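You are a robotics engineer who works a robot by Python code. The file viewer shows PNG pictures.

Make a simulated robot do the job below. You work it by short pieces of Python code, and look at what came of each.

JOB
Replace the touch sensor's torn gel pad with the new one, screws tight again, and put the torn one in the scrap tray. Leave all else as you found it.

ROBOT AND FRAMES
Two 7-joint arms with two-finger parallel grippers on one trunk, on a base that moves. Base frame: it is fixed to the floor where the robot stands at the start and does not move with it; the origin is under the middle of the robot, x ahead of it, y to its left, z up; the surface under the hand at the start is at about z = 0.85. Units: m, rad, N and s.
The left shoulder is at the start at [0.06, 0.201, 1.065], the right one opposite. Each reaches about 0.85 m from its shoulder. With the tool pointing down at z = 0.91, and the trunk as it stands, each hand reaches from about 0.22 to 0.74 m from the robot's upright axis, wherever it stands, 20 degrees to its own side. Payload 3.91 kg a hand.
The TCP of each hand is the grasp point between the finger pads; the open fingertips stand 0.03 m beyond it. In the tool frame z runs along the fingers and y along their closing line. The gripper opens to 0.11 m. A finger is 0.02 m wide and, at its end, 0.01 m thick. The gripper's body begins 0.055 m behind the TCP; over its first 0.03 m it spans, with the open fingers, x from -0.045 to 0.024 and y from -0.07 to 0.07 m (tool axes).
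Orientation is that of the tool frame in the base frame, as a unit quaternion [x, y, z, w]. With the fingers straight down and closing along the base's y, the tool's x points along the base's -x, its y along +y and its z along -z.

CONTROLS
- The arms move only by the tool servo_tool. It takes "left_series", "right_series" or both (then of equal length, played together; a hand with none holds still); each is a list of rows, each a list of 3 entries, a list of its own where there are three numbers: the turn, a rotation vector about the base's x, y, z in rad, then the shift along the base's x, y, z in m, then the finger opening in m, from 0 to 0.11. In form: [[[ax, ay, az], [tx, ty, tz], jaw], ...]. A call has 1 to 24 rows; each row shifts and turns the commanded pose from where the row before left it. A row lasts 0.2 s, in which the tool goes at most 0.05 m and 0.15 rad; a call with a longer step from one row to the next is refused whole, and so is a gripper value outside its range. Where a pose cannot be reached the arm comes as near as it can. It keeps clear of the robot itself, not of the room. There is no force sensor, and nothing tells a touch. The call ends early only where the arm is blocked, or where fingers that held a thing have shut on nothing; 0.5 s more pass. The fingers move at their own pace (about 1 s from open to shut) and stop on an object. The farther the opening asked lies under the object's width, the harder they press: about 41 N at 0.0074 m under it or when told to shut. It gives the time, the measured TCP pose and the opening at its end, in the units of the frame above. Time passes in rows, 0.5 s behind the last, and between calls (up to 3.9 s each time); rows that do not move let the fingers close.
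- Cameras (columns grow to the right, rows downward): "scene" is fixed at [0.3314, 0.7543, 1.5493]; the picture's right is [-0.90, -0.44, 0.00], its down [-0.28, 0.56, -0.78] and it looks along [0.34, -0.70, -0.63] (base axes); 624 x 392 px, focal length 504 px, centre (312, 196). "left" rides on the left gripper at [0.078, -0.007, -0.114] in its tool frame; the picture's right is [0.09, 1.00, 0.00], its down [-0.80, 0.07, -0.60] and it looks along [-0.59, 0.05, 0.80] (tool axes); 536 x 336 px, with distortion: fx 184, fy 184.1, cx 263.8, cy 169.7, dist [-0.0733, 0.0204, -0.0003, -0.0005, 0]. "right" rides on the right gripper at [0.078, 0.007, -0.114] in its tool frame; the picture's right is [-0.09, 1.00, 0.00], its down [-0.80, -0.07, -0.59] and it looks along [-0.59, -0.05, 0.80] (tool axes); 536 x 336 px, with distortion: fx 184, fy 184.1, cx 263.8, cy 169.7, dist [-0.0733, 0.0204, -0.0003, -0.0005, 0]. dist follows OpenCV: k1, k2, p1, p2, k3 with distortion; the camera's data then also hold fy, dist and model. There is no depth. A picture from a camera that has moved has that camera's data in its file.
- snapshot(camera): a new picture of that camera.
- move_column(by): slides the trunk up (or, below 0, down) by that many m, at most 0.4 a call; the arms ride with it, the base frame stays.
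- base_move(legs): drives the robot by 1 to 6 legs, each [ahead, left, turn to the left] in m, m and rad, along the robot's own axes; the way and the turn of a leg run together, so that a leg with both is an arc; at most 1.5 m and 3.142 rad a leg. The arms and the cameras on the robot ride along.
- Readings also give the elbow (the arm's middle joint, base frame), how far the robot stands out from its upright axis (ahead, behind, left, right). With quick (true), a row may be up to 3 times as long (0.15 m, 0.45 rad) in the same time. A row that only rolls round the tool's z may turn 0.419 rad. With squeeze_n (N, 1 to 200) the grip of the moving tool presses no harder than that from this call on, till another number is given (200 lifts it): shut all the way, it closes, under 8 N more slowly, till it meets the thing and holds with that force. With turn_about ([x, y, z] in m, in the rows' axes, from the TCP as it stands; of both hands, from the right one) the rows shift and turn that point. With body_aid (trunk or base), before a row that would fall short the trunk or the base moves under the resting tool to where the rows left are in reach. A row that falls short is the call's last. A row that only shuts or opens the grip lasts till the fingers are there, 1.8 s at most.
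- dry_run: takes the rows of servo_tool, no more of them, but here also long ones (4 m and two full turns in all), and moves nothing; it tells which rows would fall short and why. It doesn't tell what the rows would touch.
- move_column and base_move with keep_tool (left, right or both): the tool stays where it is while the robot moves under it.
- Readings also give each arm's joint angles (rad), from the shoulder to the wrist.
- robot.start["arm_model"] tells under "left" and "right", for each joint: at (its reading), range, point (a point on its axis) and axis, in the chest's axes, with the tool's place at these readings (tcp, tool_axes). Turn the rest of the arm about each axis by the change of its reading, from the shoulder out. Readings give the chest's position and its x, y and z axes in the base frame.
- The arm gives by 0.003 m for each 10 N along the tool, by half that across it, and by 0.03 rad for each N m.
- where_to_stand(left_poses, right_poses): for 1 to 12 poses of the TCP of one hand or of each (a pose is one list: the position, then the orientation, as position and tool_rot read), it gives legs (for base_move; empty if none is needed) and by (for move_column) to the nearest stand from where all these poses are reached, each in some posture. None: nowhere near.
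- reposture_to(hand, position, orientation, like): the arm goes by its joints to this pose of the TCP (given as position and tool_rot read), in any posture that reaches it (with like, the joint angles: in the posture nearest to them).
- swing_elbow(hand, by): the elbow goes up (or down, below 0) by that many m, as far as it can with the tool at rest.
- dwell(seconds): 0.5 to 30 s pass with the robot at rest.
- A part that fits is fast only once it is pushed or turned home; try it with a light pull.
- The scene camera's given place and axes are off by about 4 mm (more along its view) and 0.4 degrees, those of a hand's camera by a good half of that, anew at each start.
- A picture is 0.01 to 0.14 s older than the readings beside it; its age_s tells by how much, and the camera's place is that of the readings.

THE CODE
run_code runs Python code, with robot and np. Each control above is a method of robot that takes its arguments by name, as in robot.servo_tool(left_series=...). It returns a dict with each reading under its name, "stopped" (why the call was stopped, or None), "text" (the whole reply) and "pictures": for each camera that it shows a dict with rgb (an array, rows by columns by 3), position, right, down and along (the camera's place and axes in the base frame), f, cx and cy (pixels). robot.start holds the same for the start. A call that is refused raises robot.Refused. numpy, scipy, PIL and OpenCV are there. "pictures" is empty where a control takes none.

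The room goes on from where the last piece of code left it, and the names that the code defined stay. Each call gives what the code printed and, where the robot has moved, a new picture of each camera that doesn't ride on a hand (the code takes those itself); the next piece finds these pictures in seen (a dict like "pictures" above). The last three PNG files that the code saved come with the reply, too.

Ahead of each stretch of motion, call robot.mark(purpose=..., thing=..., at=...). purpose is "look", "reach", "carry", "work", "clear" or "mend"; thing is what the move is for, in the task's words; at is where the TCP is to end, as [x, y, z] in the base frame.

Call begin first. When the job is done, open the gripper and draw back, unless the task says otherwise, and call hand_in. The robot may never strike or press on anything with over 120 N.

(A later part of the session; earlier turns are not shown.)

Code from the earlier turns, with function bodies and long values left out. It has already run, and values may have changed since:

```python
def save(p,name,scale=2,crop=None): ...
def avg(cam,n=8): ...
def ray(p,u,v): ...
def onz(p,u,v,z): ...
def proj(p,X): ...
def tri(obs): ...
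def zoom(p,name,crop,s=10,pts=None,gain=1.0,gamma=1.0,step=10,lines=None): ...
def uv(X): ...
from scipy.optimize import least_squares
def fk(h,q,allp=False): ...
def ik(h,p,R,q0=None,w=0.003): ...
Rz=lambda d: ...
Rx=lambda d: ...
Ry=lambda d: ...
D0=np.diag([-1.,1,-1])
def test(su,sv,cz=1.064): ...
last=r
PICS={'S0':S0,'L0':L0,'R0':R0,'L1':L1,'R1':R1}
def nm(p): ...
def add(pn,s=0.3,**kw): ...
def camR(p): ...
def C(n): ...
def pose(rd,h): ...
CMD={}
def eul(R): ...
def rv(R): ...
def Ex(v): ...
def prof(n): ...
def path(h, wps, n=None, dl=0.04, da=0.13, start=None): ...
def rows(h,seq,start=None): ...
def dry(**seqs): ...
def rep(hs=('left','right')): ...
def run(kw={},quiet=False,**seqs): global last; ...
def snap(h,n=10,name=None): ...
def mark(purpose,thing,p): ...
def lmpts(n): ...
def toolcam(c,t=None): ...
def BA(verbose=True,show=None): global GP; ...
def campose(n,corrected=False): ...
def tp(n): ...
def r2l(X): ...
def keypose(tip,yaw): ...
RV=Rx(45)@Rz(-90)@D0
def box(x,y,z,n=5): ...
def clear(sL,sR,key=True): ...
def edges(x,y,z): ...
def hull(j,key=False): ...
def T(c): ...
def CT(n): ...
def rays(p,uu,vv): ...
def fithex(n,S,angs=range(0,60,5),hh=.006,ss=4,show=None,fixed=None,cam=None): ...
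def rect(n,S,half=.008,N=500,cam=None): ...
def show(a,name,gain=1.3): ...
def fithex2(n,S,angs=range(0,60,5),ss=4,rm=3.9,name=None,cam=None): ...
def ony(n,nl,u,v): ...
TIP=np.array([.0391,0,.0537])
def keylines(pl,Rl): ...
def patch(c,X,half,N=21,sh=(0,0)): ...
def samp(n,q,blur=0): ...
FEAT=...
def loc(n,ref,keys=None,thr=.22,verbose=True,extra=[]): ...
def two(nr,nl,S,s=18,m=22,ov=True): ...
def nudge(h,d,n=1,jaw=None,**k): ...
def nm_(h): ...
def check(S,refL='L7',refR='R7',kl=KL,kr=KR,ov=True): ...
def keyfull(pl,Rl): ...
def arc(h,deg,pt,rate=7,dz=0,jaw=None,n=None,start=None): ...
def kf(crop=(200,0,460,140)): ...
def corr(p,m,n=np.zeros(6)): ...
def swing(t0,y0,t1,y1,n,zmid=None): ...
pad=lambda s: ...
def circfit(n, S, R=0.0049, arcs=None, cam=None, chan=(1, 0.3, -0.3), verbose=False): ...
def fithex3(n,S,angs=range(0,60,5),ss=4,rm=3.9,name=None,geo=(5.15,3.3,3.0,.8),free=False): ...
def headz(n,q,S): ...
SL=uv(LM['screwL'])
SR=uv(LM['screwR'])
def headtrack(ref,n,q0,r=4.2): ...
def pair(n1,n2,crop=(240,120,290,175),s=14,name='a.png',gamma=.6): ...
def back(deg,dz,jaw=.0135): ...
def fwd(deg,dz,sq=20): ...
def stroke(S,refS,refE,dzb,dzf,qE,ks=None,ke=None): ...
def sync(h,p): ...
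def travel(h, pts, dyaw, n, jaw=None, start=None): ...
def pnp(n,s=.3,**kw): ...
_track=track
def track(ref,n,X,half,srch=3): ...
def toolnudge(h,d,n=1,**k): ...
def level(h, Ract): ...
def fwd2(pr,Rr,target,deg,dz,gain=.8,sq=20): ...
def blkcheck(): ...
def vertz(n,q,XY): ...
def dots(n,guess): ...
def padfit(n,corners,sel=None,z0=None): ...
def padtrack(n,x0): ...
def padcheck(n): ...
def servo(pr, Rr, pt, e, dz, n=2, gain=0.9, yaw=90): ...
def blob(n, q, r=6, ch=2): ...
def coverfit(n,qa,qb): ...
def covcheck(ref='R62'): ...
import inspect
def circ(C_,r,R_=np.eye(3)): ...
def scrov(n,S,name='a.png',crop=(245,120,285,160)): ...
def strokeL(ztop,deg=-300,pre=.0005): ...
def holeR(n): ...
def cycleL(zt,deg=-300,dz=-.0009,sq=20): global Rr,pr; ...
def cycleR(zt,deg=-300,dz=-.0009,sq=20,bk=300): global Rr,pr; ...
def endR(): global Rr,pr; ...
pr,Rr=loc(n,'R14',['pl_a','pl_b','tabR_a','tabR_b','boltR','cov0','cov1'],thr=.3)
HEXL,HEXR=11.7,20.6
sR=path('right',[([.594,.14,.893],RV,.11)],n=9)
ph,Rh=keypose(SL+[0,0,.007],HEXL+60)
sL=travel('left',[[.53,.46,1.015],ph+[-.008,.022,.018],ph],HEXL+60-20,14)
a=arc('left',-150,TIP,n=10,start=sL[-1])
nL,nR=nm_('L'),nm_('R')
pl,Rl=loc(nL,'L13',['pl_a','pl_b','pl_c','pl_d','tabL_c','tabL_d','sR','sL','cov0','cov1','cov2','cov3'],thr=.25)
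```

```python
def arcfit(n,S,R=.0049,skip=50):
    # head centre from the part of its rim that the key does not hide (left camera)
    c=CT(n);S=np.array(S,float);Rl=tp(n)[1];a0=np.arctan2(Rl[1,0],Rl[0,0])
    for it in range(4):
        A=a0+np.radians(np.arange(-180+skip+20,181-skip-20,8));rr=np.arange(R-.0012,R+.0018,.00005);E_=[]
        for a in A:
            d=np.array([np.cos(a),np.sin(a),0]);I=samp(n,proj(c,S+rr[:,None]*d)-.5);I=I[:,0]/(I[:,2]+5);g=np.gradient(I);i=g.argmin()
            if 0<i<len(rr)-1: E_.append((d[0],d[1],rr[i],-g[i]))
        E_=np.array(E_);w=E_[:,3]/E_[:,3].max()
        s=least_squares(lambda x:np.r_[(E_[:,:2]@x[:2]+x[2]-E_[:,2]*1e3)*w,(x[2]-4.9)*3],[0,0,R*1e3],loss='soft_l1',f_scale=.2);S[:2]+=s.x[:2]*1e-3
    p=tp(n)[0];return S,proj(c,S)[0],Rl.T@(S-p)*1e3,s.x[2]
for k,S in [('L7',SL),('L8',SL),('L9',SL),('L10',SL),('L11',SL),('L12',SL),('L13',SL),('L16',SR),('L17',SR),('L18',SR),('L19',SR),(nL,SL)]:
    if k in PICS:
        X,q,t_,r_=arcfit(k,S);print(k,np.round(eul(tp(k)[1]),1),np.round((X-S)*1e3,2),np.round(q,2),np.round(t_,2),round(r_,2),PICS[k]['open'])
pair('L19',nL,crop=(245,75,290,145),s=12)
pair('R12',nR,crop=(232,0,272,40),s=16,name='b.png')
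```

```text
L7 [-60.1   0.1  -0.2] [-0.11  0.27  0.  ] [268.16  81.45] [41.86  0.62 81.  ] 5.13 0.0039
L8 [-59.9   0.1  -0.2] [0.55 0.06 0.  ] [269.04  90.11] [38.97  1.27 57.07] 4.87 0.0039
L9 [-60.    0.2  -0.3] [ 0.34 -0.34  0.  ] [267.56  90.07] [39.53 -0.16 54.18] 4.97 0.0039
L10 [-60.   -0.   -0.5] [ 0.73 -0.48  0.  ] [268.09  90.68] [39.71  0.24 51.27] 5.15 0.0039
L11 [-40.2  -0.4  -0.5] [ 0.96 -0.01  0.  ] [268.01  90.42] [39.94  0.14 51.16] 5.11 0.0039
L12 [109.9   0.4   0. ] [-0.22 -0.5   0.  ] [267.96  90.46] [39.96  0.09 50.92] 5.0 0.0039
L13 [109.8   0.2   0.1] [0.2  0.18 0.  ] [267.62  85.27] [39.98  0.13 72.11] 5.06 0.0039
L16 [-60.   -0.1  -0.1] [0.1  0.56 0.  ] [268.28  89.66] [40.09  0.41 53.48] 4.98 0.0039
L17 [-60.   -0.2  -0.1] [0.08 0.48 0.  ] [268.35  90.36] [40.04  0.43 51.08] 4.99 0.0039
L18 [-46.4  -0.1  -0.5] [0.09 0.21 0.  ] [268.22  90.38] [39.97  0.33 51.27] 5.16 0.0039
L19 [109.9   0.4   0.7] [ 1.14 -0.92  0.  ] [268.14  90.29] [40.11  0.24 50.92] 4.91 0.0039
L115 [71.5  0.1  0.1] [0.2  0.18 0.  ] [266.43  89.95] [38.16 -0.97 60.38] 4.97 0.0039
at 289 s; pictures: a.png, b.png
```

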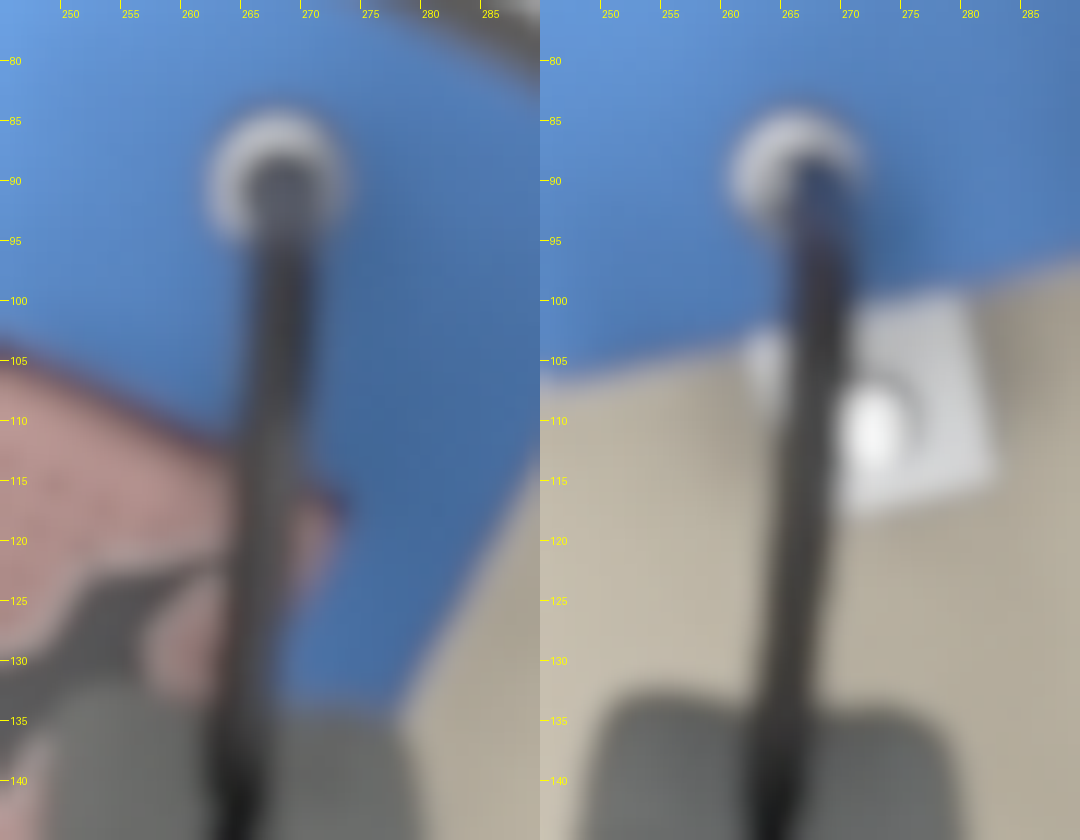

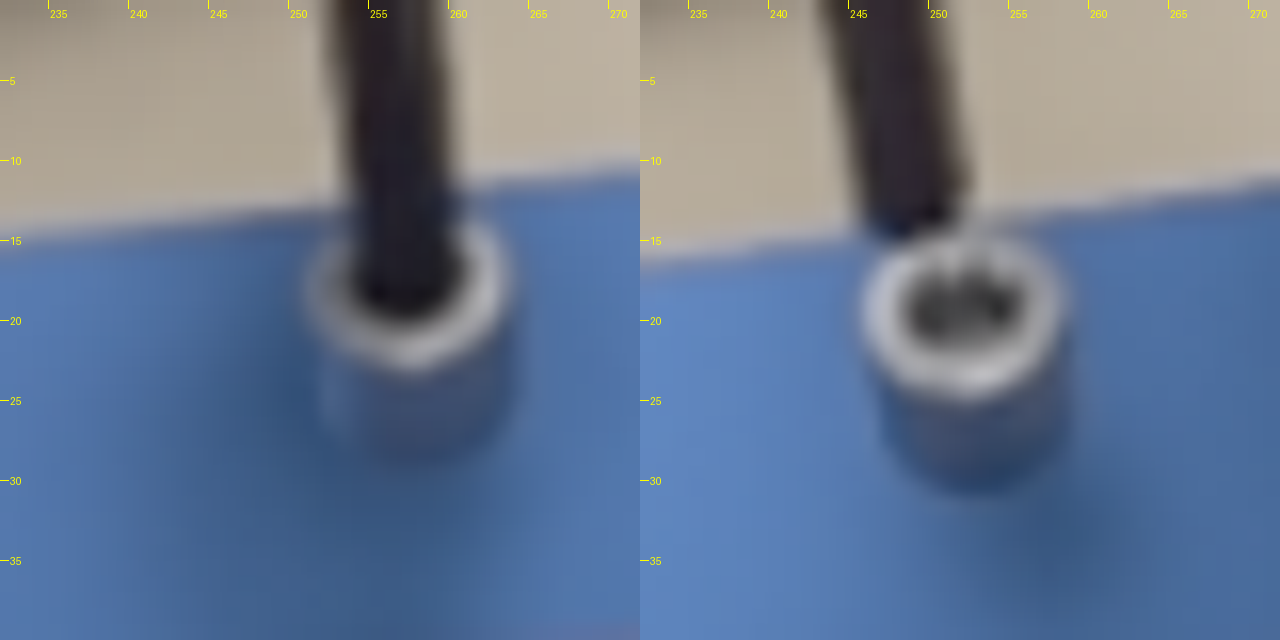

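```python
SEAT=np.array([40.0,.25,51.0])
def look(S,refR,kr):
    global pl,Rl,nL,nR
    snap('right');snap('left');nL,nR=nm_('L'),nm_('R')
    pl,Rl=tp(nL);X,q,t_,r_=arcfit(nL,S);print('head px',np.round(q,2),'head-seat (tool)',np.round(t_-SEAT,2),'eul',np.round(eul(Rl),2),'X-S',np.round((X-S)*1e3,2))
    return t_-SEAT
mark('carry','hex key',SL-CMD['left'][1]@SEAT*1e-3)
toolnudge('left',[-1.55,-1.0,5.6],n=2)
d=look(SL,None,None)
KLL=['pl_c','pl_d','tabL_c','cov2','cov3','opad2','opad3']
pl,Rl=loc(nL,'L115',KLL);print(np.round(arcfit(nL,SL)[2]-SEAT,2))
loc(nR,'R115',['pl_a','pl_b','sR','boltR','cov0','cov1','cov3','opad0'])
two(nR,nL,SL)
```

```text
left p [0.6071 0.2891 0.9679] err mm [ 0.24  0.76 -0.93] rot err mrad [ 2.8 -2.8 -1.9] eul [71.59 -0.16  0.16] open 0.0039 q [-1.025, 0.846, -0.672, 1.628, 0.213, 0.976, 1.613]
pic R116
pic L116
head px [268.67  89.77] head-seat (tool) [0.02 0.51 2.51] eul [71.63  0.03  0.18] X-S [ 0.77 -1.74  0.  ]
L116 nz [-0.04  1.86  0.75  0.17 -0.76  0.34] pl_c(-0.07,-0.11|0.15) pl_d(-0.05,0.06|0.15) tabL_c(-0.05,0.02|0.07) cov2(0.06,0.04|0.11) cov3(0.41,0.01|0.09) opad2(0.02,-0.02|0.05) opad3(-0.10,-0.00|0.08)
 tool [0.6067 0.2878 0.9681] [71.65 -0.01  0.2 ] minus cmd [-0.15 -0.63 -0.69] minus reading [-0.39 -1.39  0.24]
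[-0.14  0.55  3.28]
R116 nz [ 0.66 -0.06  1.12  0.2  -0.14  0.35] pl_a(0.02,0.01|0.03) pl_b(-0.18,-0.00|0.08) sR(0.07,0.01|0.10) boltR(0.03,-0.06|0.06) cov0(-0.00,0.05|0.06) cov1(-0.02,-0.02|0.04) cov3(-0.00,0.00|0.03) opad0(-0.00,0.00|0.03)
 tool [0.5937 0.1411 0.8926] [-90.15   0.51  45.11] minus cmd [-0.25  1.11 -0.38] minus reading [-0.87 -0.26 -0.78]
at 290 s; pictures: scene, a.png
```

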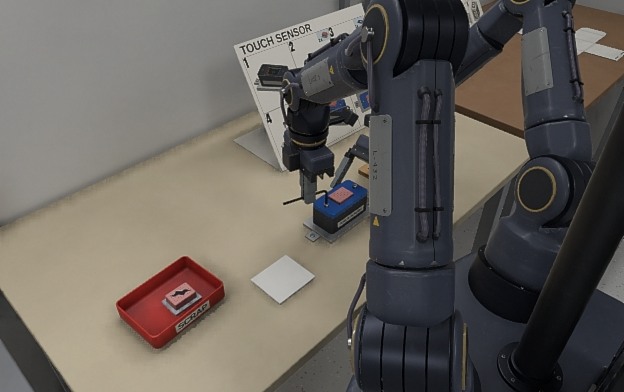

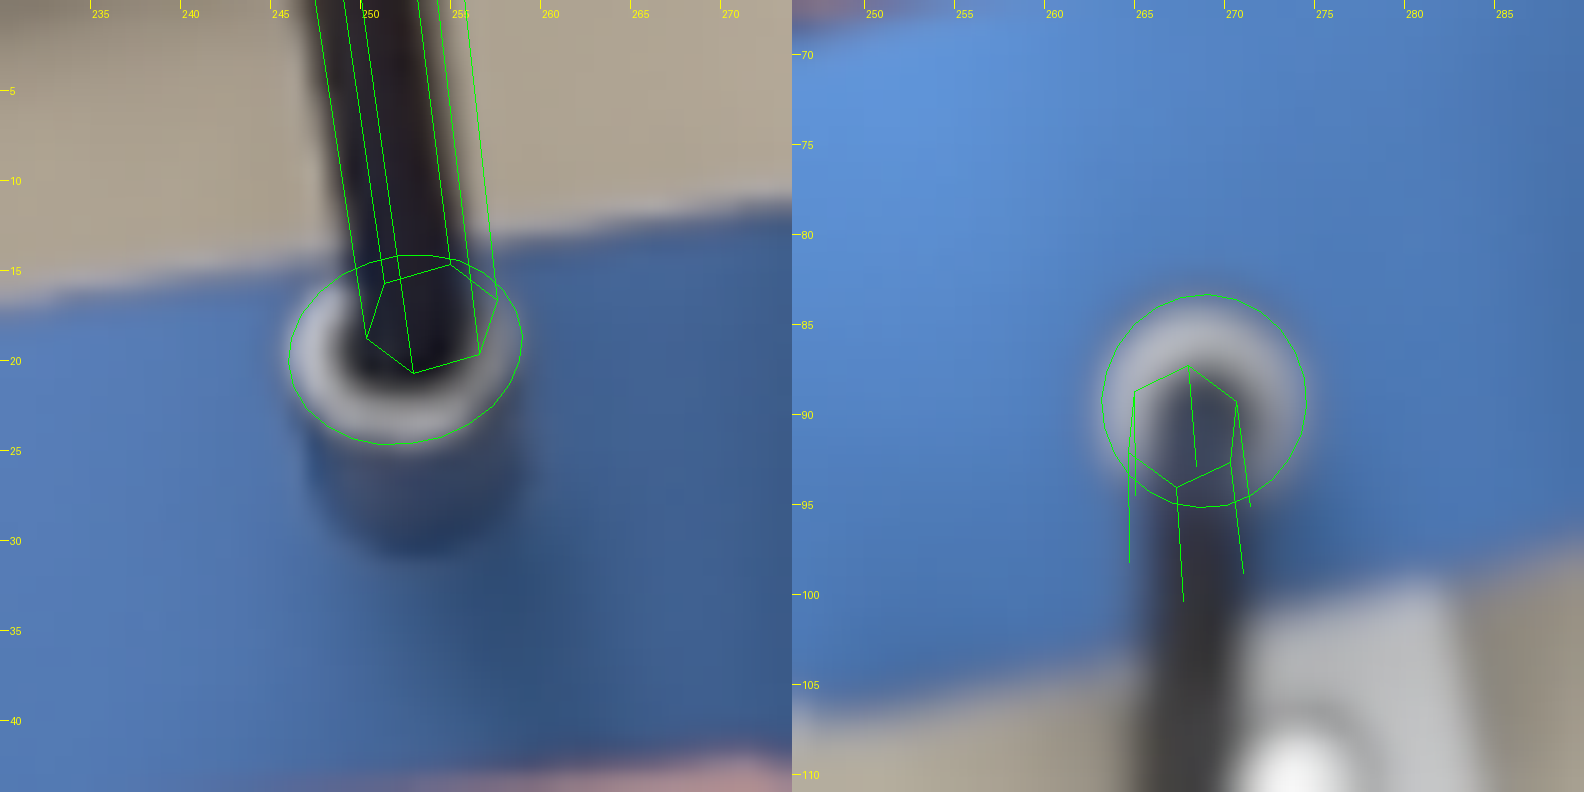

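```python
sync('left',pl)
toolnudge('left',[-.05,.2,4.0],n=3)
d=look(SL,None,None)
pl,Rl=loc(nL,'L115',KLL);print(np.round(arcfit(nL,SL)[2]-SEAT,2))
KRL=['pl_a','pl_b','sR','boltR','cov0','cov1','cov3','opad0']
loc(nR,'R115',KRL,verbose=False)
two(nR,nL,SL);pair('L116',nL,crop=(245,75,290,145),s=12,name='b.png')
```

```text
left p [0.607  0.2889 0.9671] err mm [0.53 1.06 2.96] rot err mrad [-1.4  1.4 -3.7] eul [71.49  0.08 -0.08] open 0.0039 q [-1.018, 0.85, -0.667, 1.627, 0.215, 0.972, 1.607]
pic R117
pic L117
head px [268.73  90.12] head-seat (tool) [-0.17  0.57  2.05] eul [71.29  0.21 -0.04] X-S [-0.27  1.96  0.  ]
L117 nz [-0.18 -1.81  0.05  0.02 -0.98  1.55] pl_c(-0.18,-0.14|0.17) pl_d(0.10,0.21|0.18) tabL_c(-0.07,0.08|0.08) cov2(0.20,0.10|0.14) cov3(0.36,-0.08|0.12) opad2(0.01,-0.01|0.06) opad3(-0.23,-0.04|0.08)
 tool [0.607  0.2879 0.9668] [71.38  0.16 -0.03] minus cmd [ 0.47 -0.    2.65] minus reading [-0.06 -1.06 -0.31]
[-0.18  0.57  2.12]
 tool [0.5936 0.1414 0.8927] [-90.15   0.53  45.09] minus cmd [-0.4   1.38 -0.34] minus reading [-0.93 -0.27 -0.74]
at 291 s; pictures: scene, a.png, b.png
```

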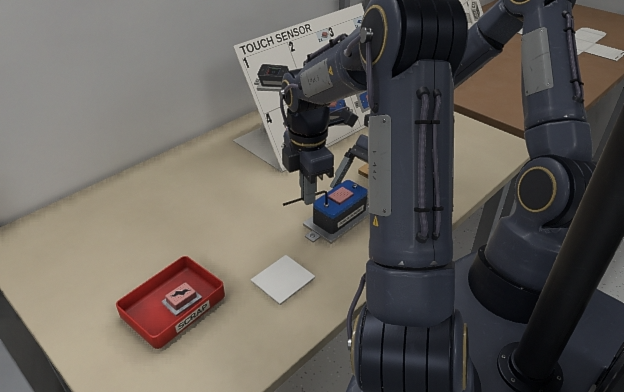

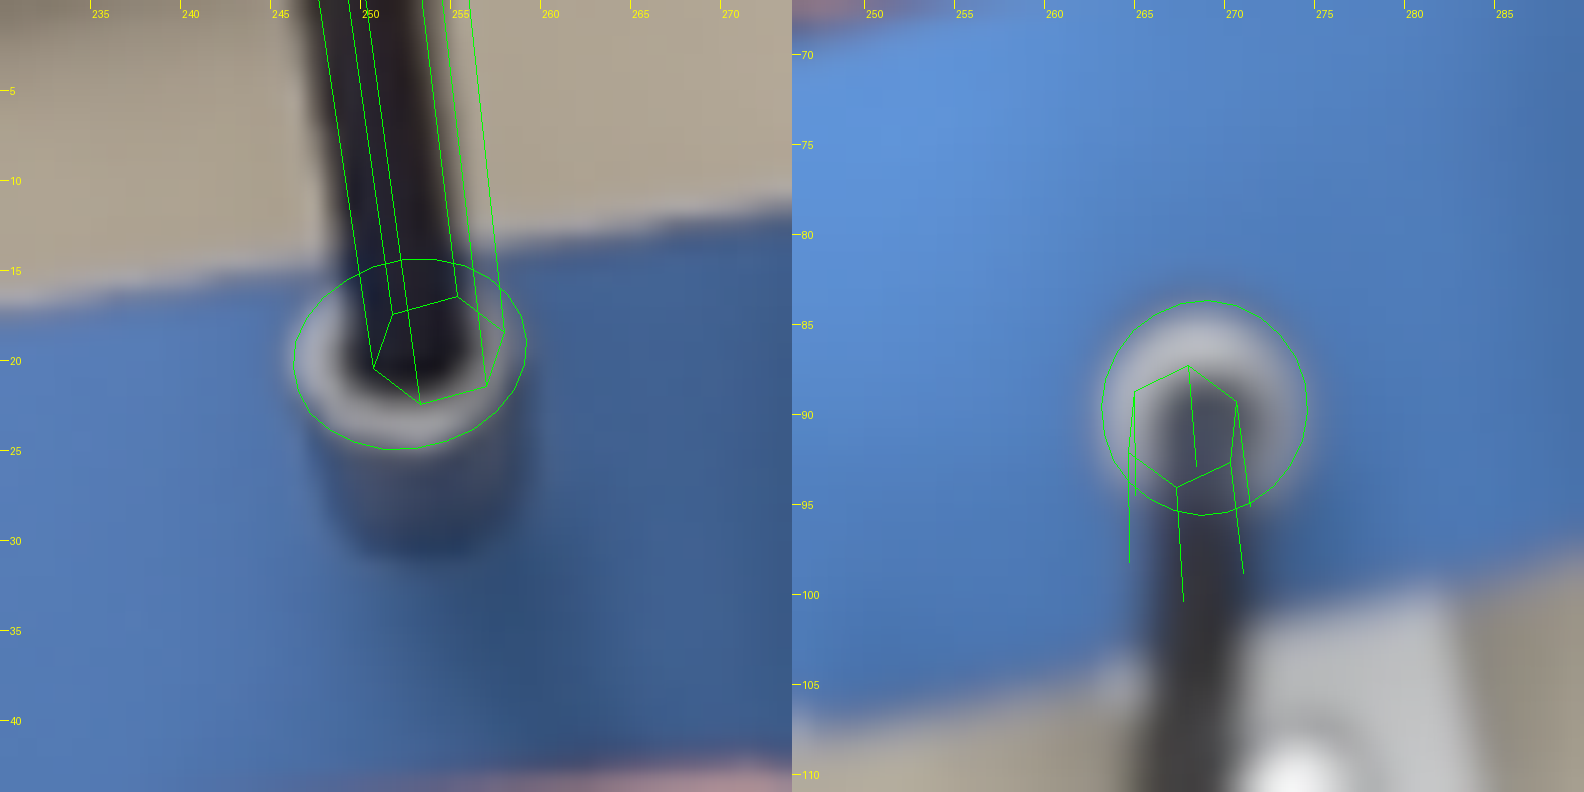

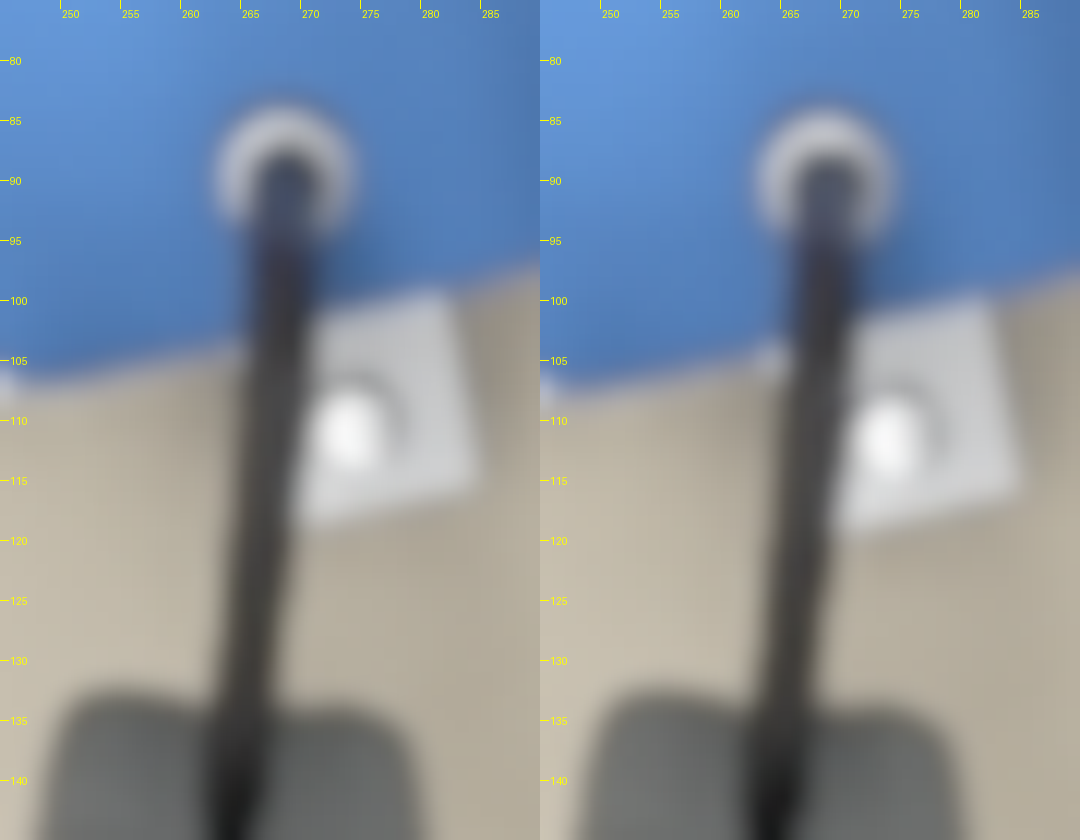

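```python
TIP2=np.array([.0400,.0002,.0537])
def lookL(ref='L115',show=True):
    global pl,Rl,nL,nR
    snap('left');nL=nm_('L');pl,Rl=loc(nL,ref,KLL,thr=.25);X,q,t_,r_=arcfit(nL,SL);print('head px',np.round(q,2),'head-seat',np.round(t_-SEAT,2),'X-S',np.round((X-SL)*1e3,2))
    if show:
        snap('right');nR=nm_('R');loc(nR,'R115',KRL,verbose=False);two(nR,nL,SL);pair('L116',nL,crop=(245,75,290,145),s=12,name='b.png')
    return t_-SEAT
toolnudge('left',[-.15,.6,0],n=2)
d=lookL()
```

```text
left p [0.6068 0.289  0.9653] err mm [0.83 0.76 1.16] rot err mrad [ 2.8 -2.8 -3.7] eul [71.49 -0.16  0.16] open 0.0039 q [-1.021, 0.852, -0.668, 1.634, 0.215, 0.965, 1.611]
pic L118
L118 nz [ 0.08 -0.42 -0.82 -0.62  0.65  0.68] pl_c(-0.17,-0.13|0.18) pl_d(0.10,-0.17|0.10) tabL_c(-0.01,0.02|0.08) cov2(0.13,0.06|0.07) cov3(0.33,0.12|0.12) opad2(-0.04,-0.05|0.05) opad3(-0.24,0.03|0.08)
 tool [0.6065 0.2881 0.9645] [71.51 -0.01  0.18] minus cmd [ 0.55 -0.09  0.4 ] minus reading [-0.28 -0.85 -0.76]
head px [268.64  90.49] head-seat [ 0.04  0.42 -0.31] X-S [0.1 0.4 0. ]
pic R118
 tool [0.5939 0.141  0.8923] [-90.14   0.51  45.09] minus cmd [-0.07  1.01 -0.68] minus reading [-0.94 -0.23 -0.88]
at 292 s; pictures: scene, a.png, b.png
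```

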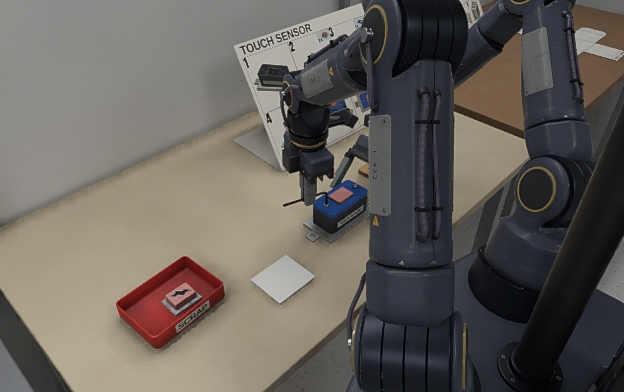

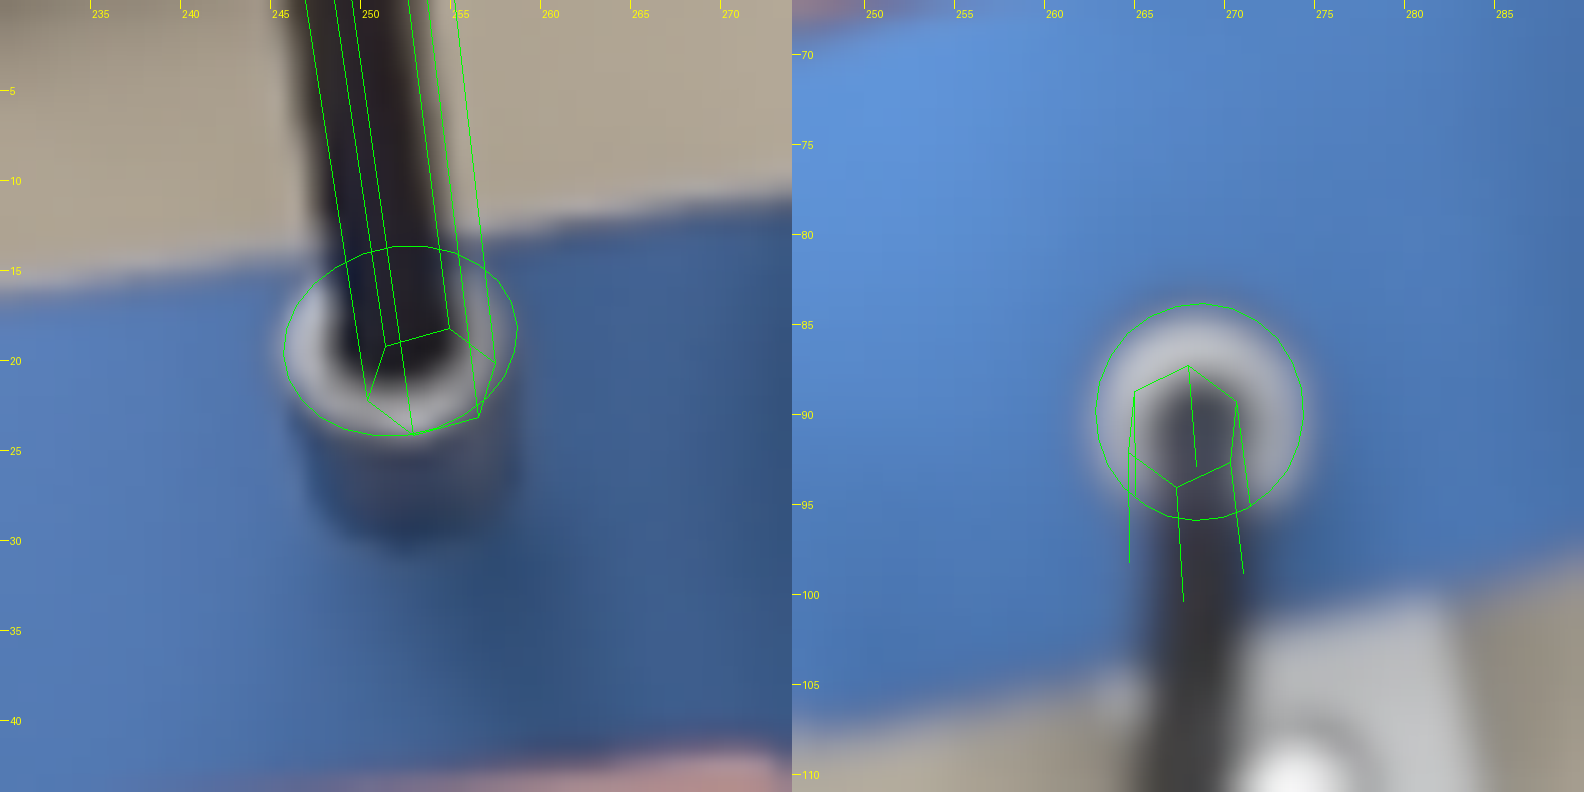

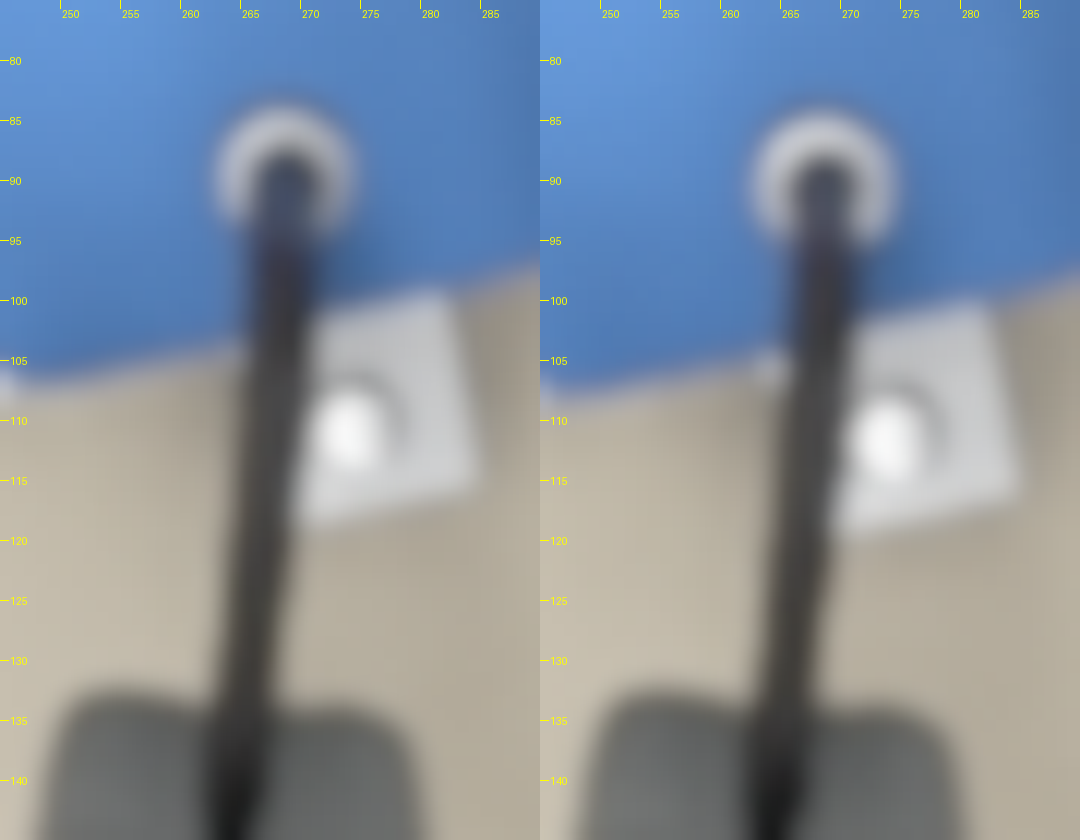

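```python
def keyline(n):
    o=[]
    for r_ in (100,112,126):
        x=np.arange(258,277,.1);I=np.mean([samp(n,np.c_[x,np.full(len(x),r_+k)]-.5)@[.3,.4,.3] for k in(-1,0,1)],0);w=np.clip(I.min()+25-I,0,None);o.append((x*w).sum()/w.sum())
    return np.round(o,2)
TL=[]
def tstep(deg,S,keys,dz=None):
    global pl,Rl,nL
    ref=nL;run(left=arc('left',deg,TIP2,n=max(2,int(np.ceil(abs(deg)/5))),dz=deg/360e3 if dz is None else dz),quiet=True)
    PICS_=snap('left',6);nL=nm_('L');pl,Rl=loc(nL,ref,keys,thr=.25,verbose=False);X,q,t_,r_=arcfit(nL,S)
    p,R=pose(last,'left');yc=eul(CMD['left'][1])[0];lag=eul(R)[0]-yc
    print('  yaw cmd %.1f lag read %.2f vis %.2f'%(yc,lag,eul(Rl)[0]-yc),'head px',np.round(q,2),'h-seat',np.round(t_-SEAT,2),'key',keyline(nL),'open',last['left_opening'],'err tool',np.round(R.T@(p-CMD['left'][0])*1e3,2),'j7',last['left_joint angles'][6])
    TL.append((yc,lag,eul(Rl)[0]-yc,q,nL));return lag,eul(Rl)[0]-yc,q
for k in ['L10','L11','L12','L13','L17','L18','L19','L115','L116','L117','L118']: print(k,keyline(k))
mark('work','screw',SL-Rz(10)@D0@SEAT*1e-3)
for i in range(4):
    lag,lv,q=tstep(-9 if i==0 else -7,SL,KLL)
    if (lag+lv)/2>.3 or abs(q[0]-268.3)>1: break
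pair('L118',nL,crop=(245,75,290,145),s=12,name='b.png')
```

```text
L10 [268.   266.55 265.83]
L11 [268.24 267.36 265.64]
L12 [269.03 267.26 265.97]
L13 [268.94 267.33 265.95]
L17 [268.11 267.28 265.9 ]
L18 [268.43 267.58 265.88]
L19 [268.91 265.96 265.99]
L115 [268.56 267.28 266.16]
L116 [268.78 267.42 266.16]
L117 [268.98 267.47 266.17]
L118 [268.97 267.41 266.18]
pic L119
 tool [0.6121 0.2853 0.9655] [62.49  0.13  0.46] minus cmd [ 0.33 -0.39  1.36] minus reading [-1.7  -0.94 -0.02]
  yaw cmd 62.7 lag read -0.14 vis -0.21 head px [268.16  90.23] h-seat [0.04 0.02 0.5 ] key [268.68 267.26 265.99] open 0.0039 err tool [-1.42 -1.54 -1.38] j7 1.485
pic L120
 tool [0.6158 0.2831 0.9651] [55.66 -0.08  0.23] minus cmd [-0.11 -0.13  0.98] minus reading [-0.53 -1.41  0.27]
  yaw cmd 55.7 lag read 0.11 vis -0.04 head px [267.89  90.33] h-seat [ 0.   -0.21  0.18] key [268.56 267.56 265.85] open 0.0039 err tool [-1.3   0.37 -0.69] j7 1.388
pic L121
 tool [0.6197 0.28   0.965 ] [48.63 -0.    0.3 ] minus cmd [-0.08 -0.24  0.94] minus reading [-0.58 -0.55 -0.08]
  yaw cmd 48.7 lag read -0.10 vis -0.07 head px [267.97  90.35] h-seat [ 0.01 -0.15  0.13] key [268.57 267.39 265.75] open 0.0039 err tool [-0.57 -0.17 -1.02] j7 1.285
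pic L122
 tool [0.623  0.2766 0.9652] [41.48 -0.17  0.07] minus cmd [-0.27 -0.15  1.14] minus reading [-0.42 -0.19 -0.6 ]
  yaw cmd 41.7 lag read -0.16 vis -0.22 head px [267.97  90.32] h-seat [-0.02 -0.14  0.34] key [268.58 267.22 265.73] open 0.0039 err tool [-0.15 -0.07 -1.74] j7 1.183
at 295 s; pictures: scene, b.png
```

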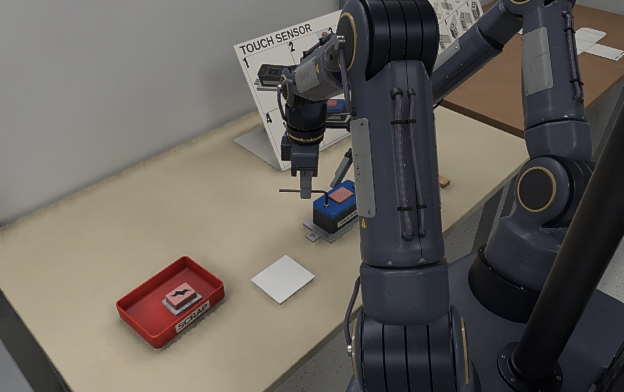

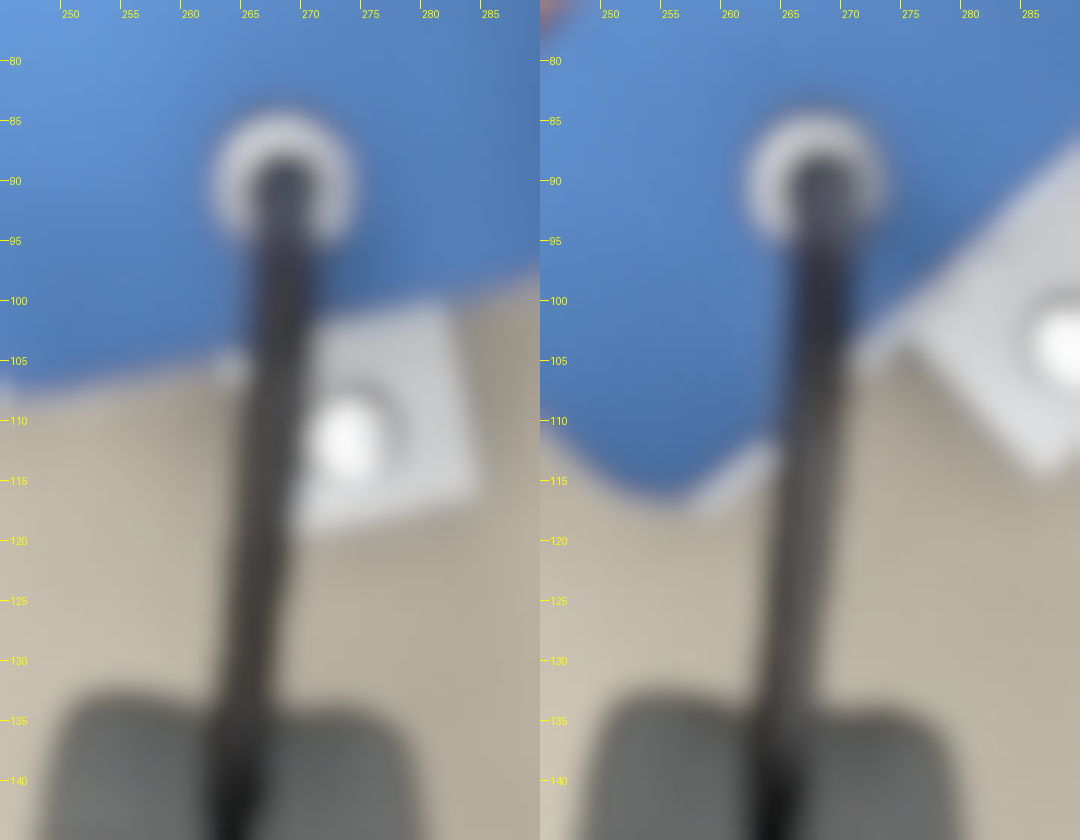

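```python
for i in range(7):
    lag,lv,q=tstep(-7,SL,KLL+['tabL_d'])
    if (lag+lv)/2>.2 or abs(q[0]-268.0)>.8: break
pair('L118',nL,crop=(245,75,290,145),s=12,name='b.png')
```

```text
pic L123
 tool [0.6264 0.2727 0.9648] [34.64  0.32  0.14] minus cmd [ 0.13 -0.21  0.79] minus reading [-0.7  -1.2   0.63]
  yaw cmd 34.7 lag read 0.09 vis -0.06 head px [268.01  90.31] h-seat [ 0.02 -0.11  0.23] key [268.54 266.8  265.82] open 0.0039 err tool [-1.25  0.34 -0.16] j7 1.086
pic L124
 tool [0.6288 0.2681 0.9654] [27.57  0.15  0.37] minus cmd [ 0.05 -0.63  1.38] minus reading [-0.67 -1.02  0.3 ]
  yaw cmd 27.7 lag read -0.18 vis -0.13 head px [268.31  90.58] h-seat [-0.27  0.18  0.64] key [268.53 266.72 265.9 ] open 0.0039 err tool [-0.82  0.02 -1.08] j7 0.991
pic L125
 tool [0.6306 0.2639 0.9652] [20.78  0.18  0.13] minus cmd [-0.08 -0.28  1.24] minus reading [-1.41 -1.04  1.14]
  yaw cmd 20.7 lag read 0.05 vis 0.08 head px [268.42  90.68] h-seat [-0.34  0.29  0.6 ] key [268.55 266.91 265.97] open 0.0039 err tool [-1.51  0.23 -0.1 ] j7 0.89
pic L126
 tool [0.632  0.2593 0.9649] [13.72  0.15  0.23] minus cmd [-0.12 -0.25  0.94] minus reading [-0.82 -1.62  1.22]
  yaw cmd 13.7 lag read 0.06 vis 0.02 head px [267.96  90.53] h-seat [-0.17 -0.13  0.26] key [268.42 266.77 265.94] open 0.0039 err tool [-1.01  1.17  0.28] j7 0.794
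pic L127
 tool [0.6326 0.2547 0.9659] [ 6.97 -0.02  0.28] minus cmd [-0.4  -0.08  1.93] minus reading [ 0.4  -1.53  1.69]
  yaw cmd 6.7 lag read 0.28 vis 0.27 head px [267.73  90.6 ] h-seat [-0.45 -0.3   1.13] key [268.34 267.02 265.93] open 0.0039 err tool [ 0.62  1.53 -0.24] j7 0.703
at 299 s; pictures: scene, b.png
```

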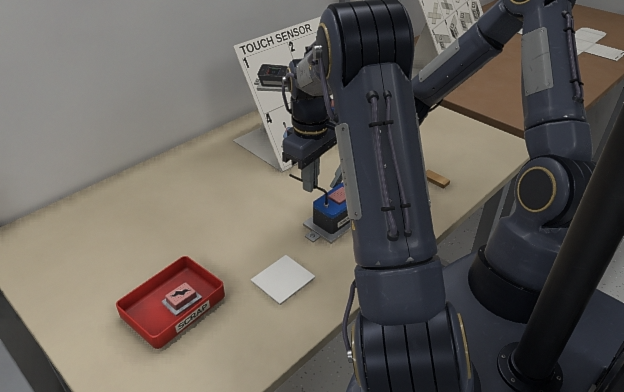

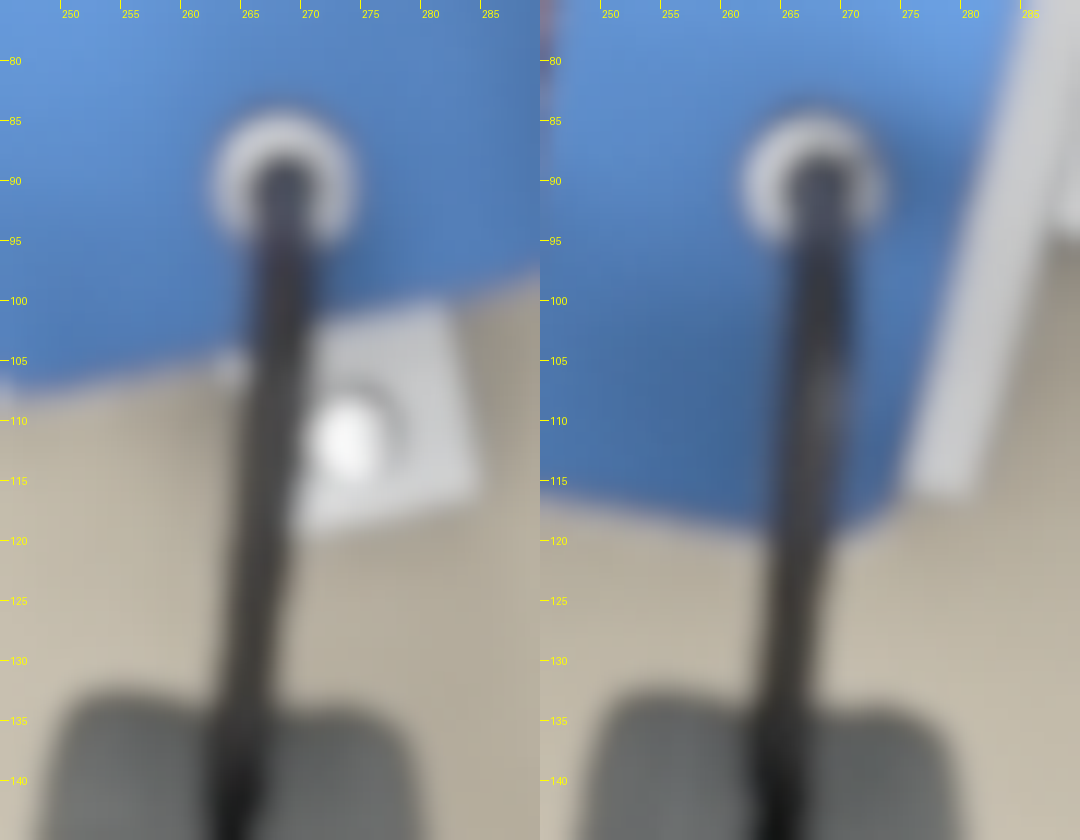

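```python
for i in range(4):
    lag,lv,q=tstep(-5,SL,KLL+['tabL_d'],dz=-.00005)
    if (lag+lv)/2>.55 or abs(q[0]-268.0)>1.0: break
pair('L118',nL,crop=(245,75,290,145),s=12,name='b.png')
snap('right');nR=nm_('R');loc(nR,'R115',KRL,verbose=False);two(nR,nL,SL)
```

```text
pic L128
 tool [0.6328 0.2514 0.9658] [ 1.83 -0.03  0.21] minus cmd [-0.42  0.16  1.86] minus reading [ 0.25 -0.05  1.67]
  yaw cmd 1.7 lag read 0.09 vis 0.13 head px [267.73  90.81] h-seat [-0.6  -0.28  1.01] key [268.34 267.03 265.95] open 0.0039 err tool [ 0.66  0.23 -0.19] j7 0.632
pic L129
 tool [0.6325 0.2483 0.9662] [-2.92 -0.25  0.07] minus cmd [-0.63  0.57  2.35] minus reading [-0.55 -0.56  0.71]
  yaw cmd -3.3 lag read 0.43 vis 0.38 head px [267.89  90.98] h-seat [-0.79 -0.12  1.31] key [268.08 266.89 265.95] open 0.0039 err tool [ 0.13  1.13 -1.64] j7 0.567
pic L130
 tool [0.6322 0.2448 0.9663] [-7.96 -0.31  0.12] minus cmd [-0.57  0.48  2.51] minus reading [-0.79  0.2   0.82]
  yaw cmd -8.3 lag read 0.42 vis 0.34 head px [267.51  91.02] h-seat [-0.87 -0.44  1.39] key [267.98 266.93 265.9 ] open 0.0039 err tool [-0.19  0.31 -1.69] j7 0.499
pic L131
 tool [0.6318 0.2414 0.966 ] [-12.82  -0.03   0.4 ] minus cmd [-0.29  0.47  2.22] minus reading [-0.69 -0.54  1.89]
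  yaw cmd -13.3 lag read 0.56 vis 0.48 head px [267.49  90.66] h-seat [-0.55 -0.49  1.3 ] key [267.88 266.93 265.87] open 0.004 err tool [-0.16  1.08 -0.34] j7 0.433
pic R131
 tool [0.5936 0.1412 0.8927] [-90.03   0.66  45.15] minus cmd [-0.38  1.19 -0.33] minus reading [-0.93 -0.36 -0.73]
at 302 s; pictures: scene, b.png, a.png
```

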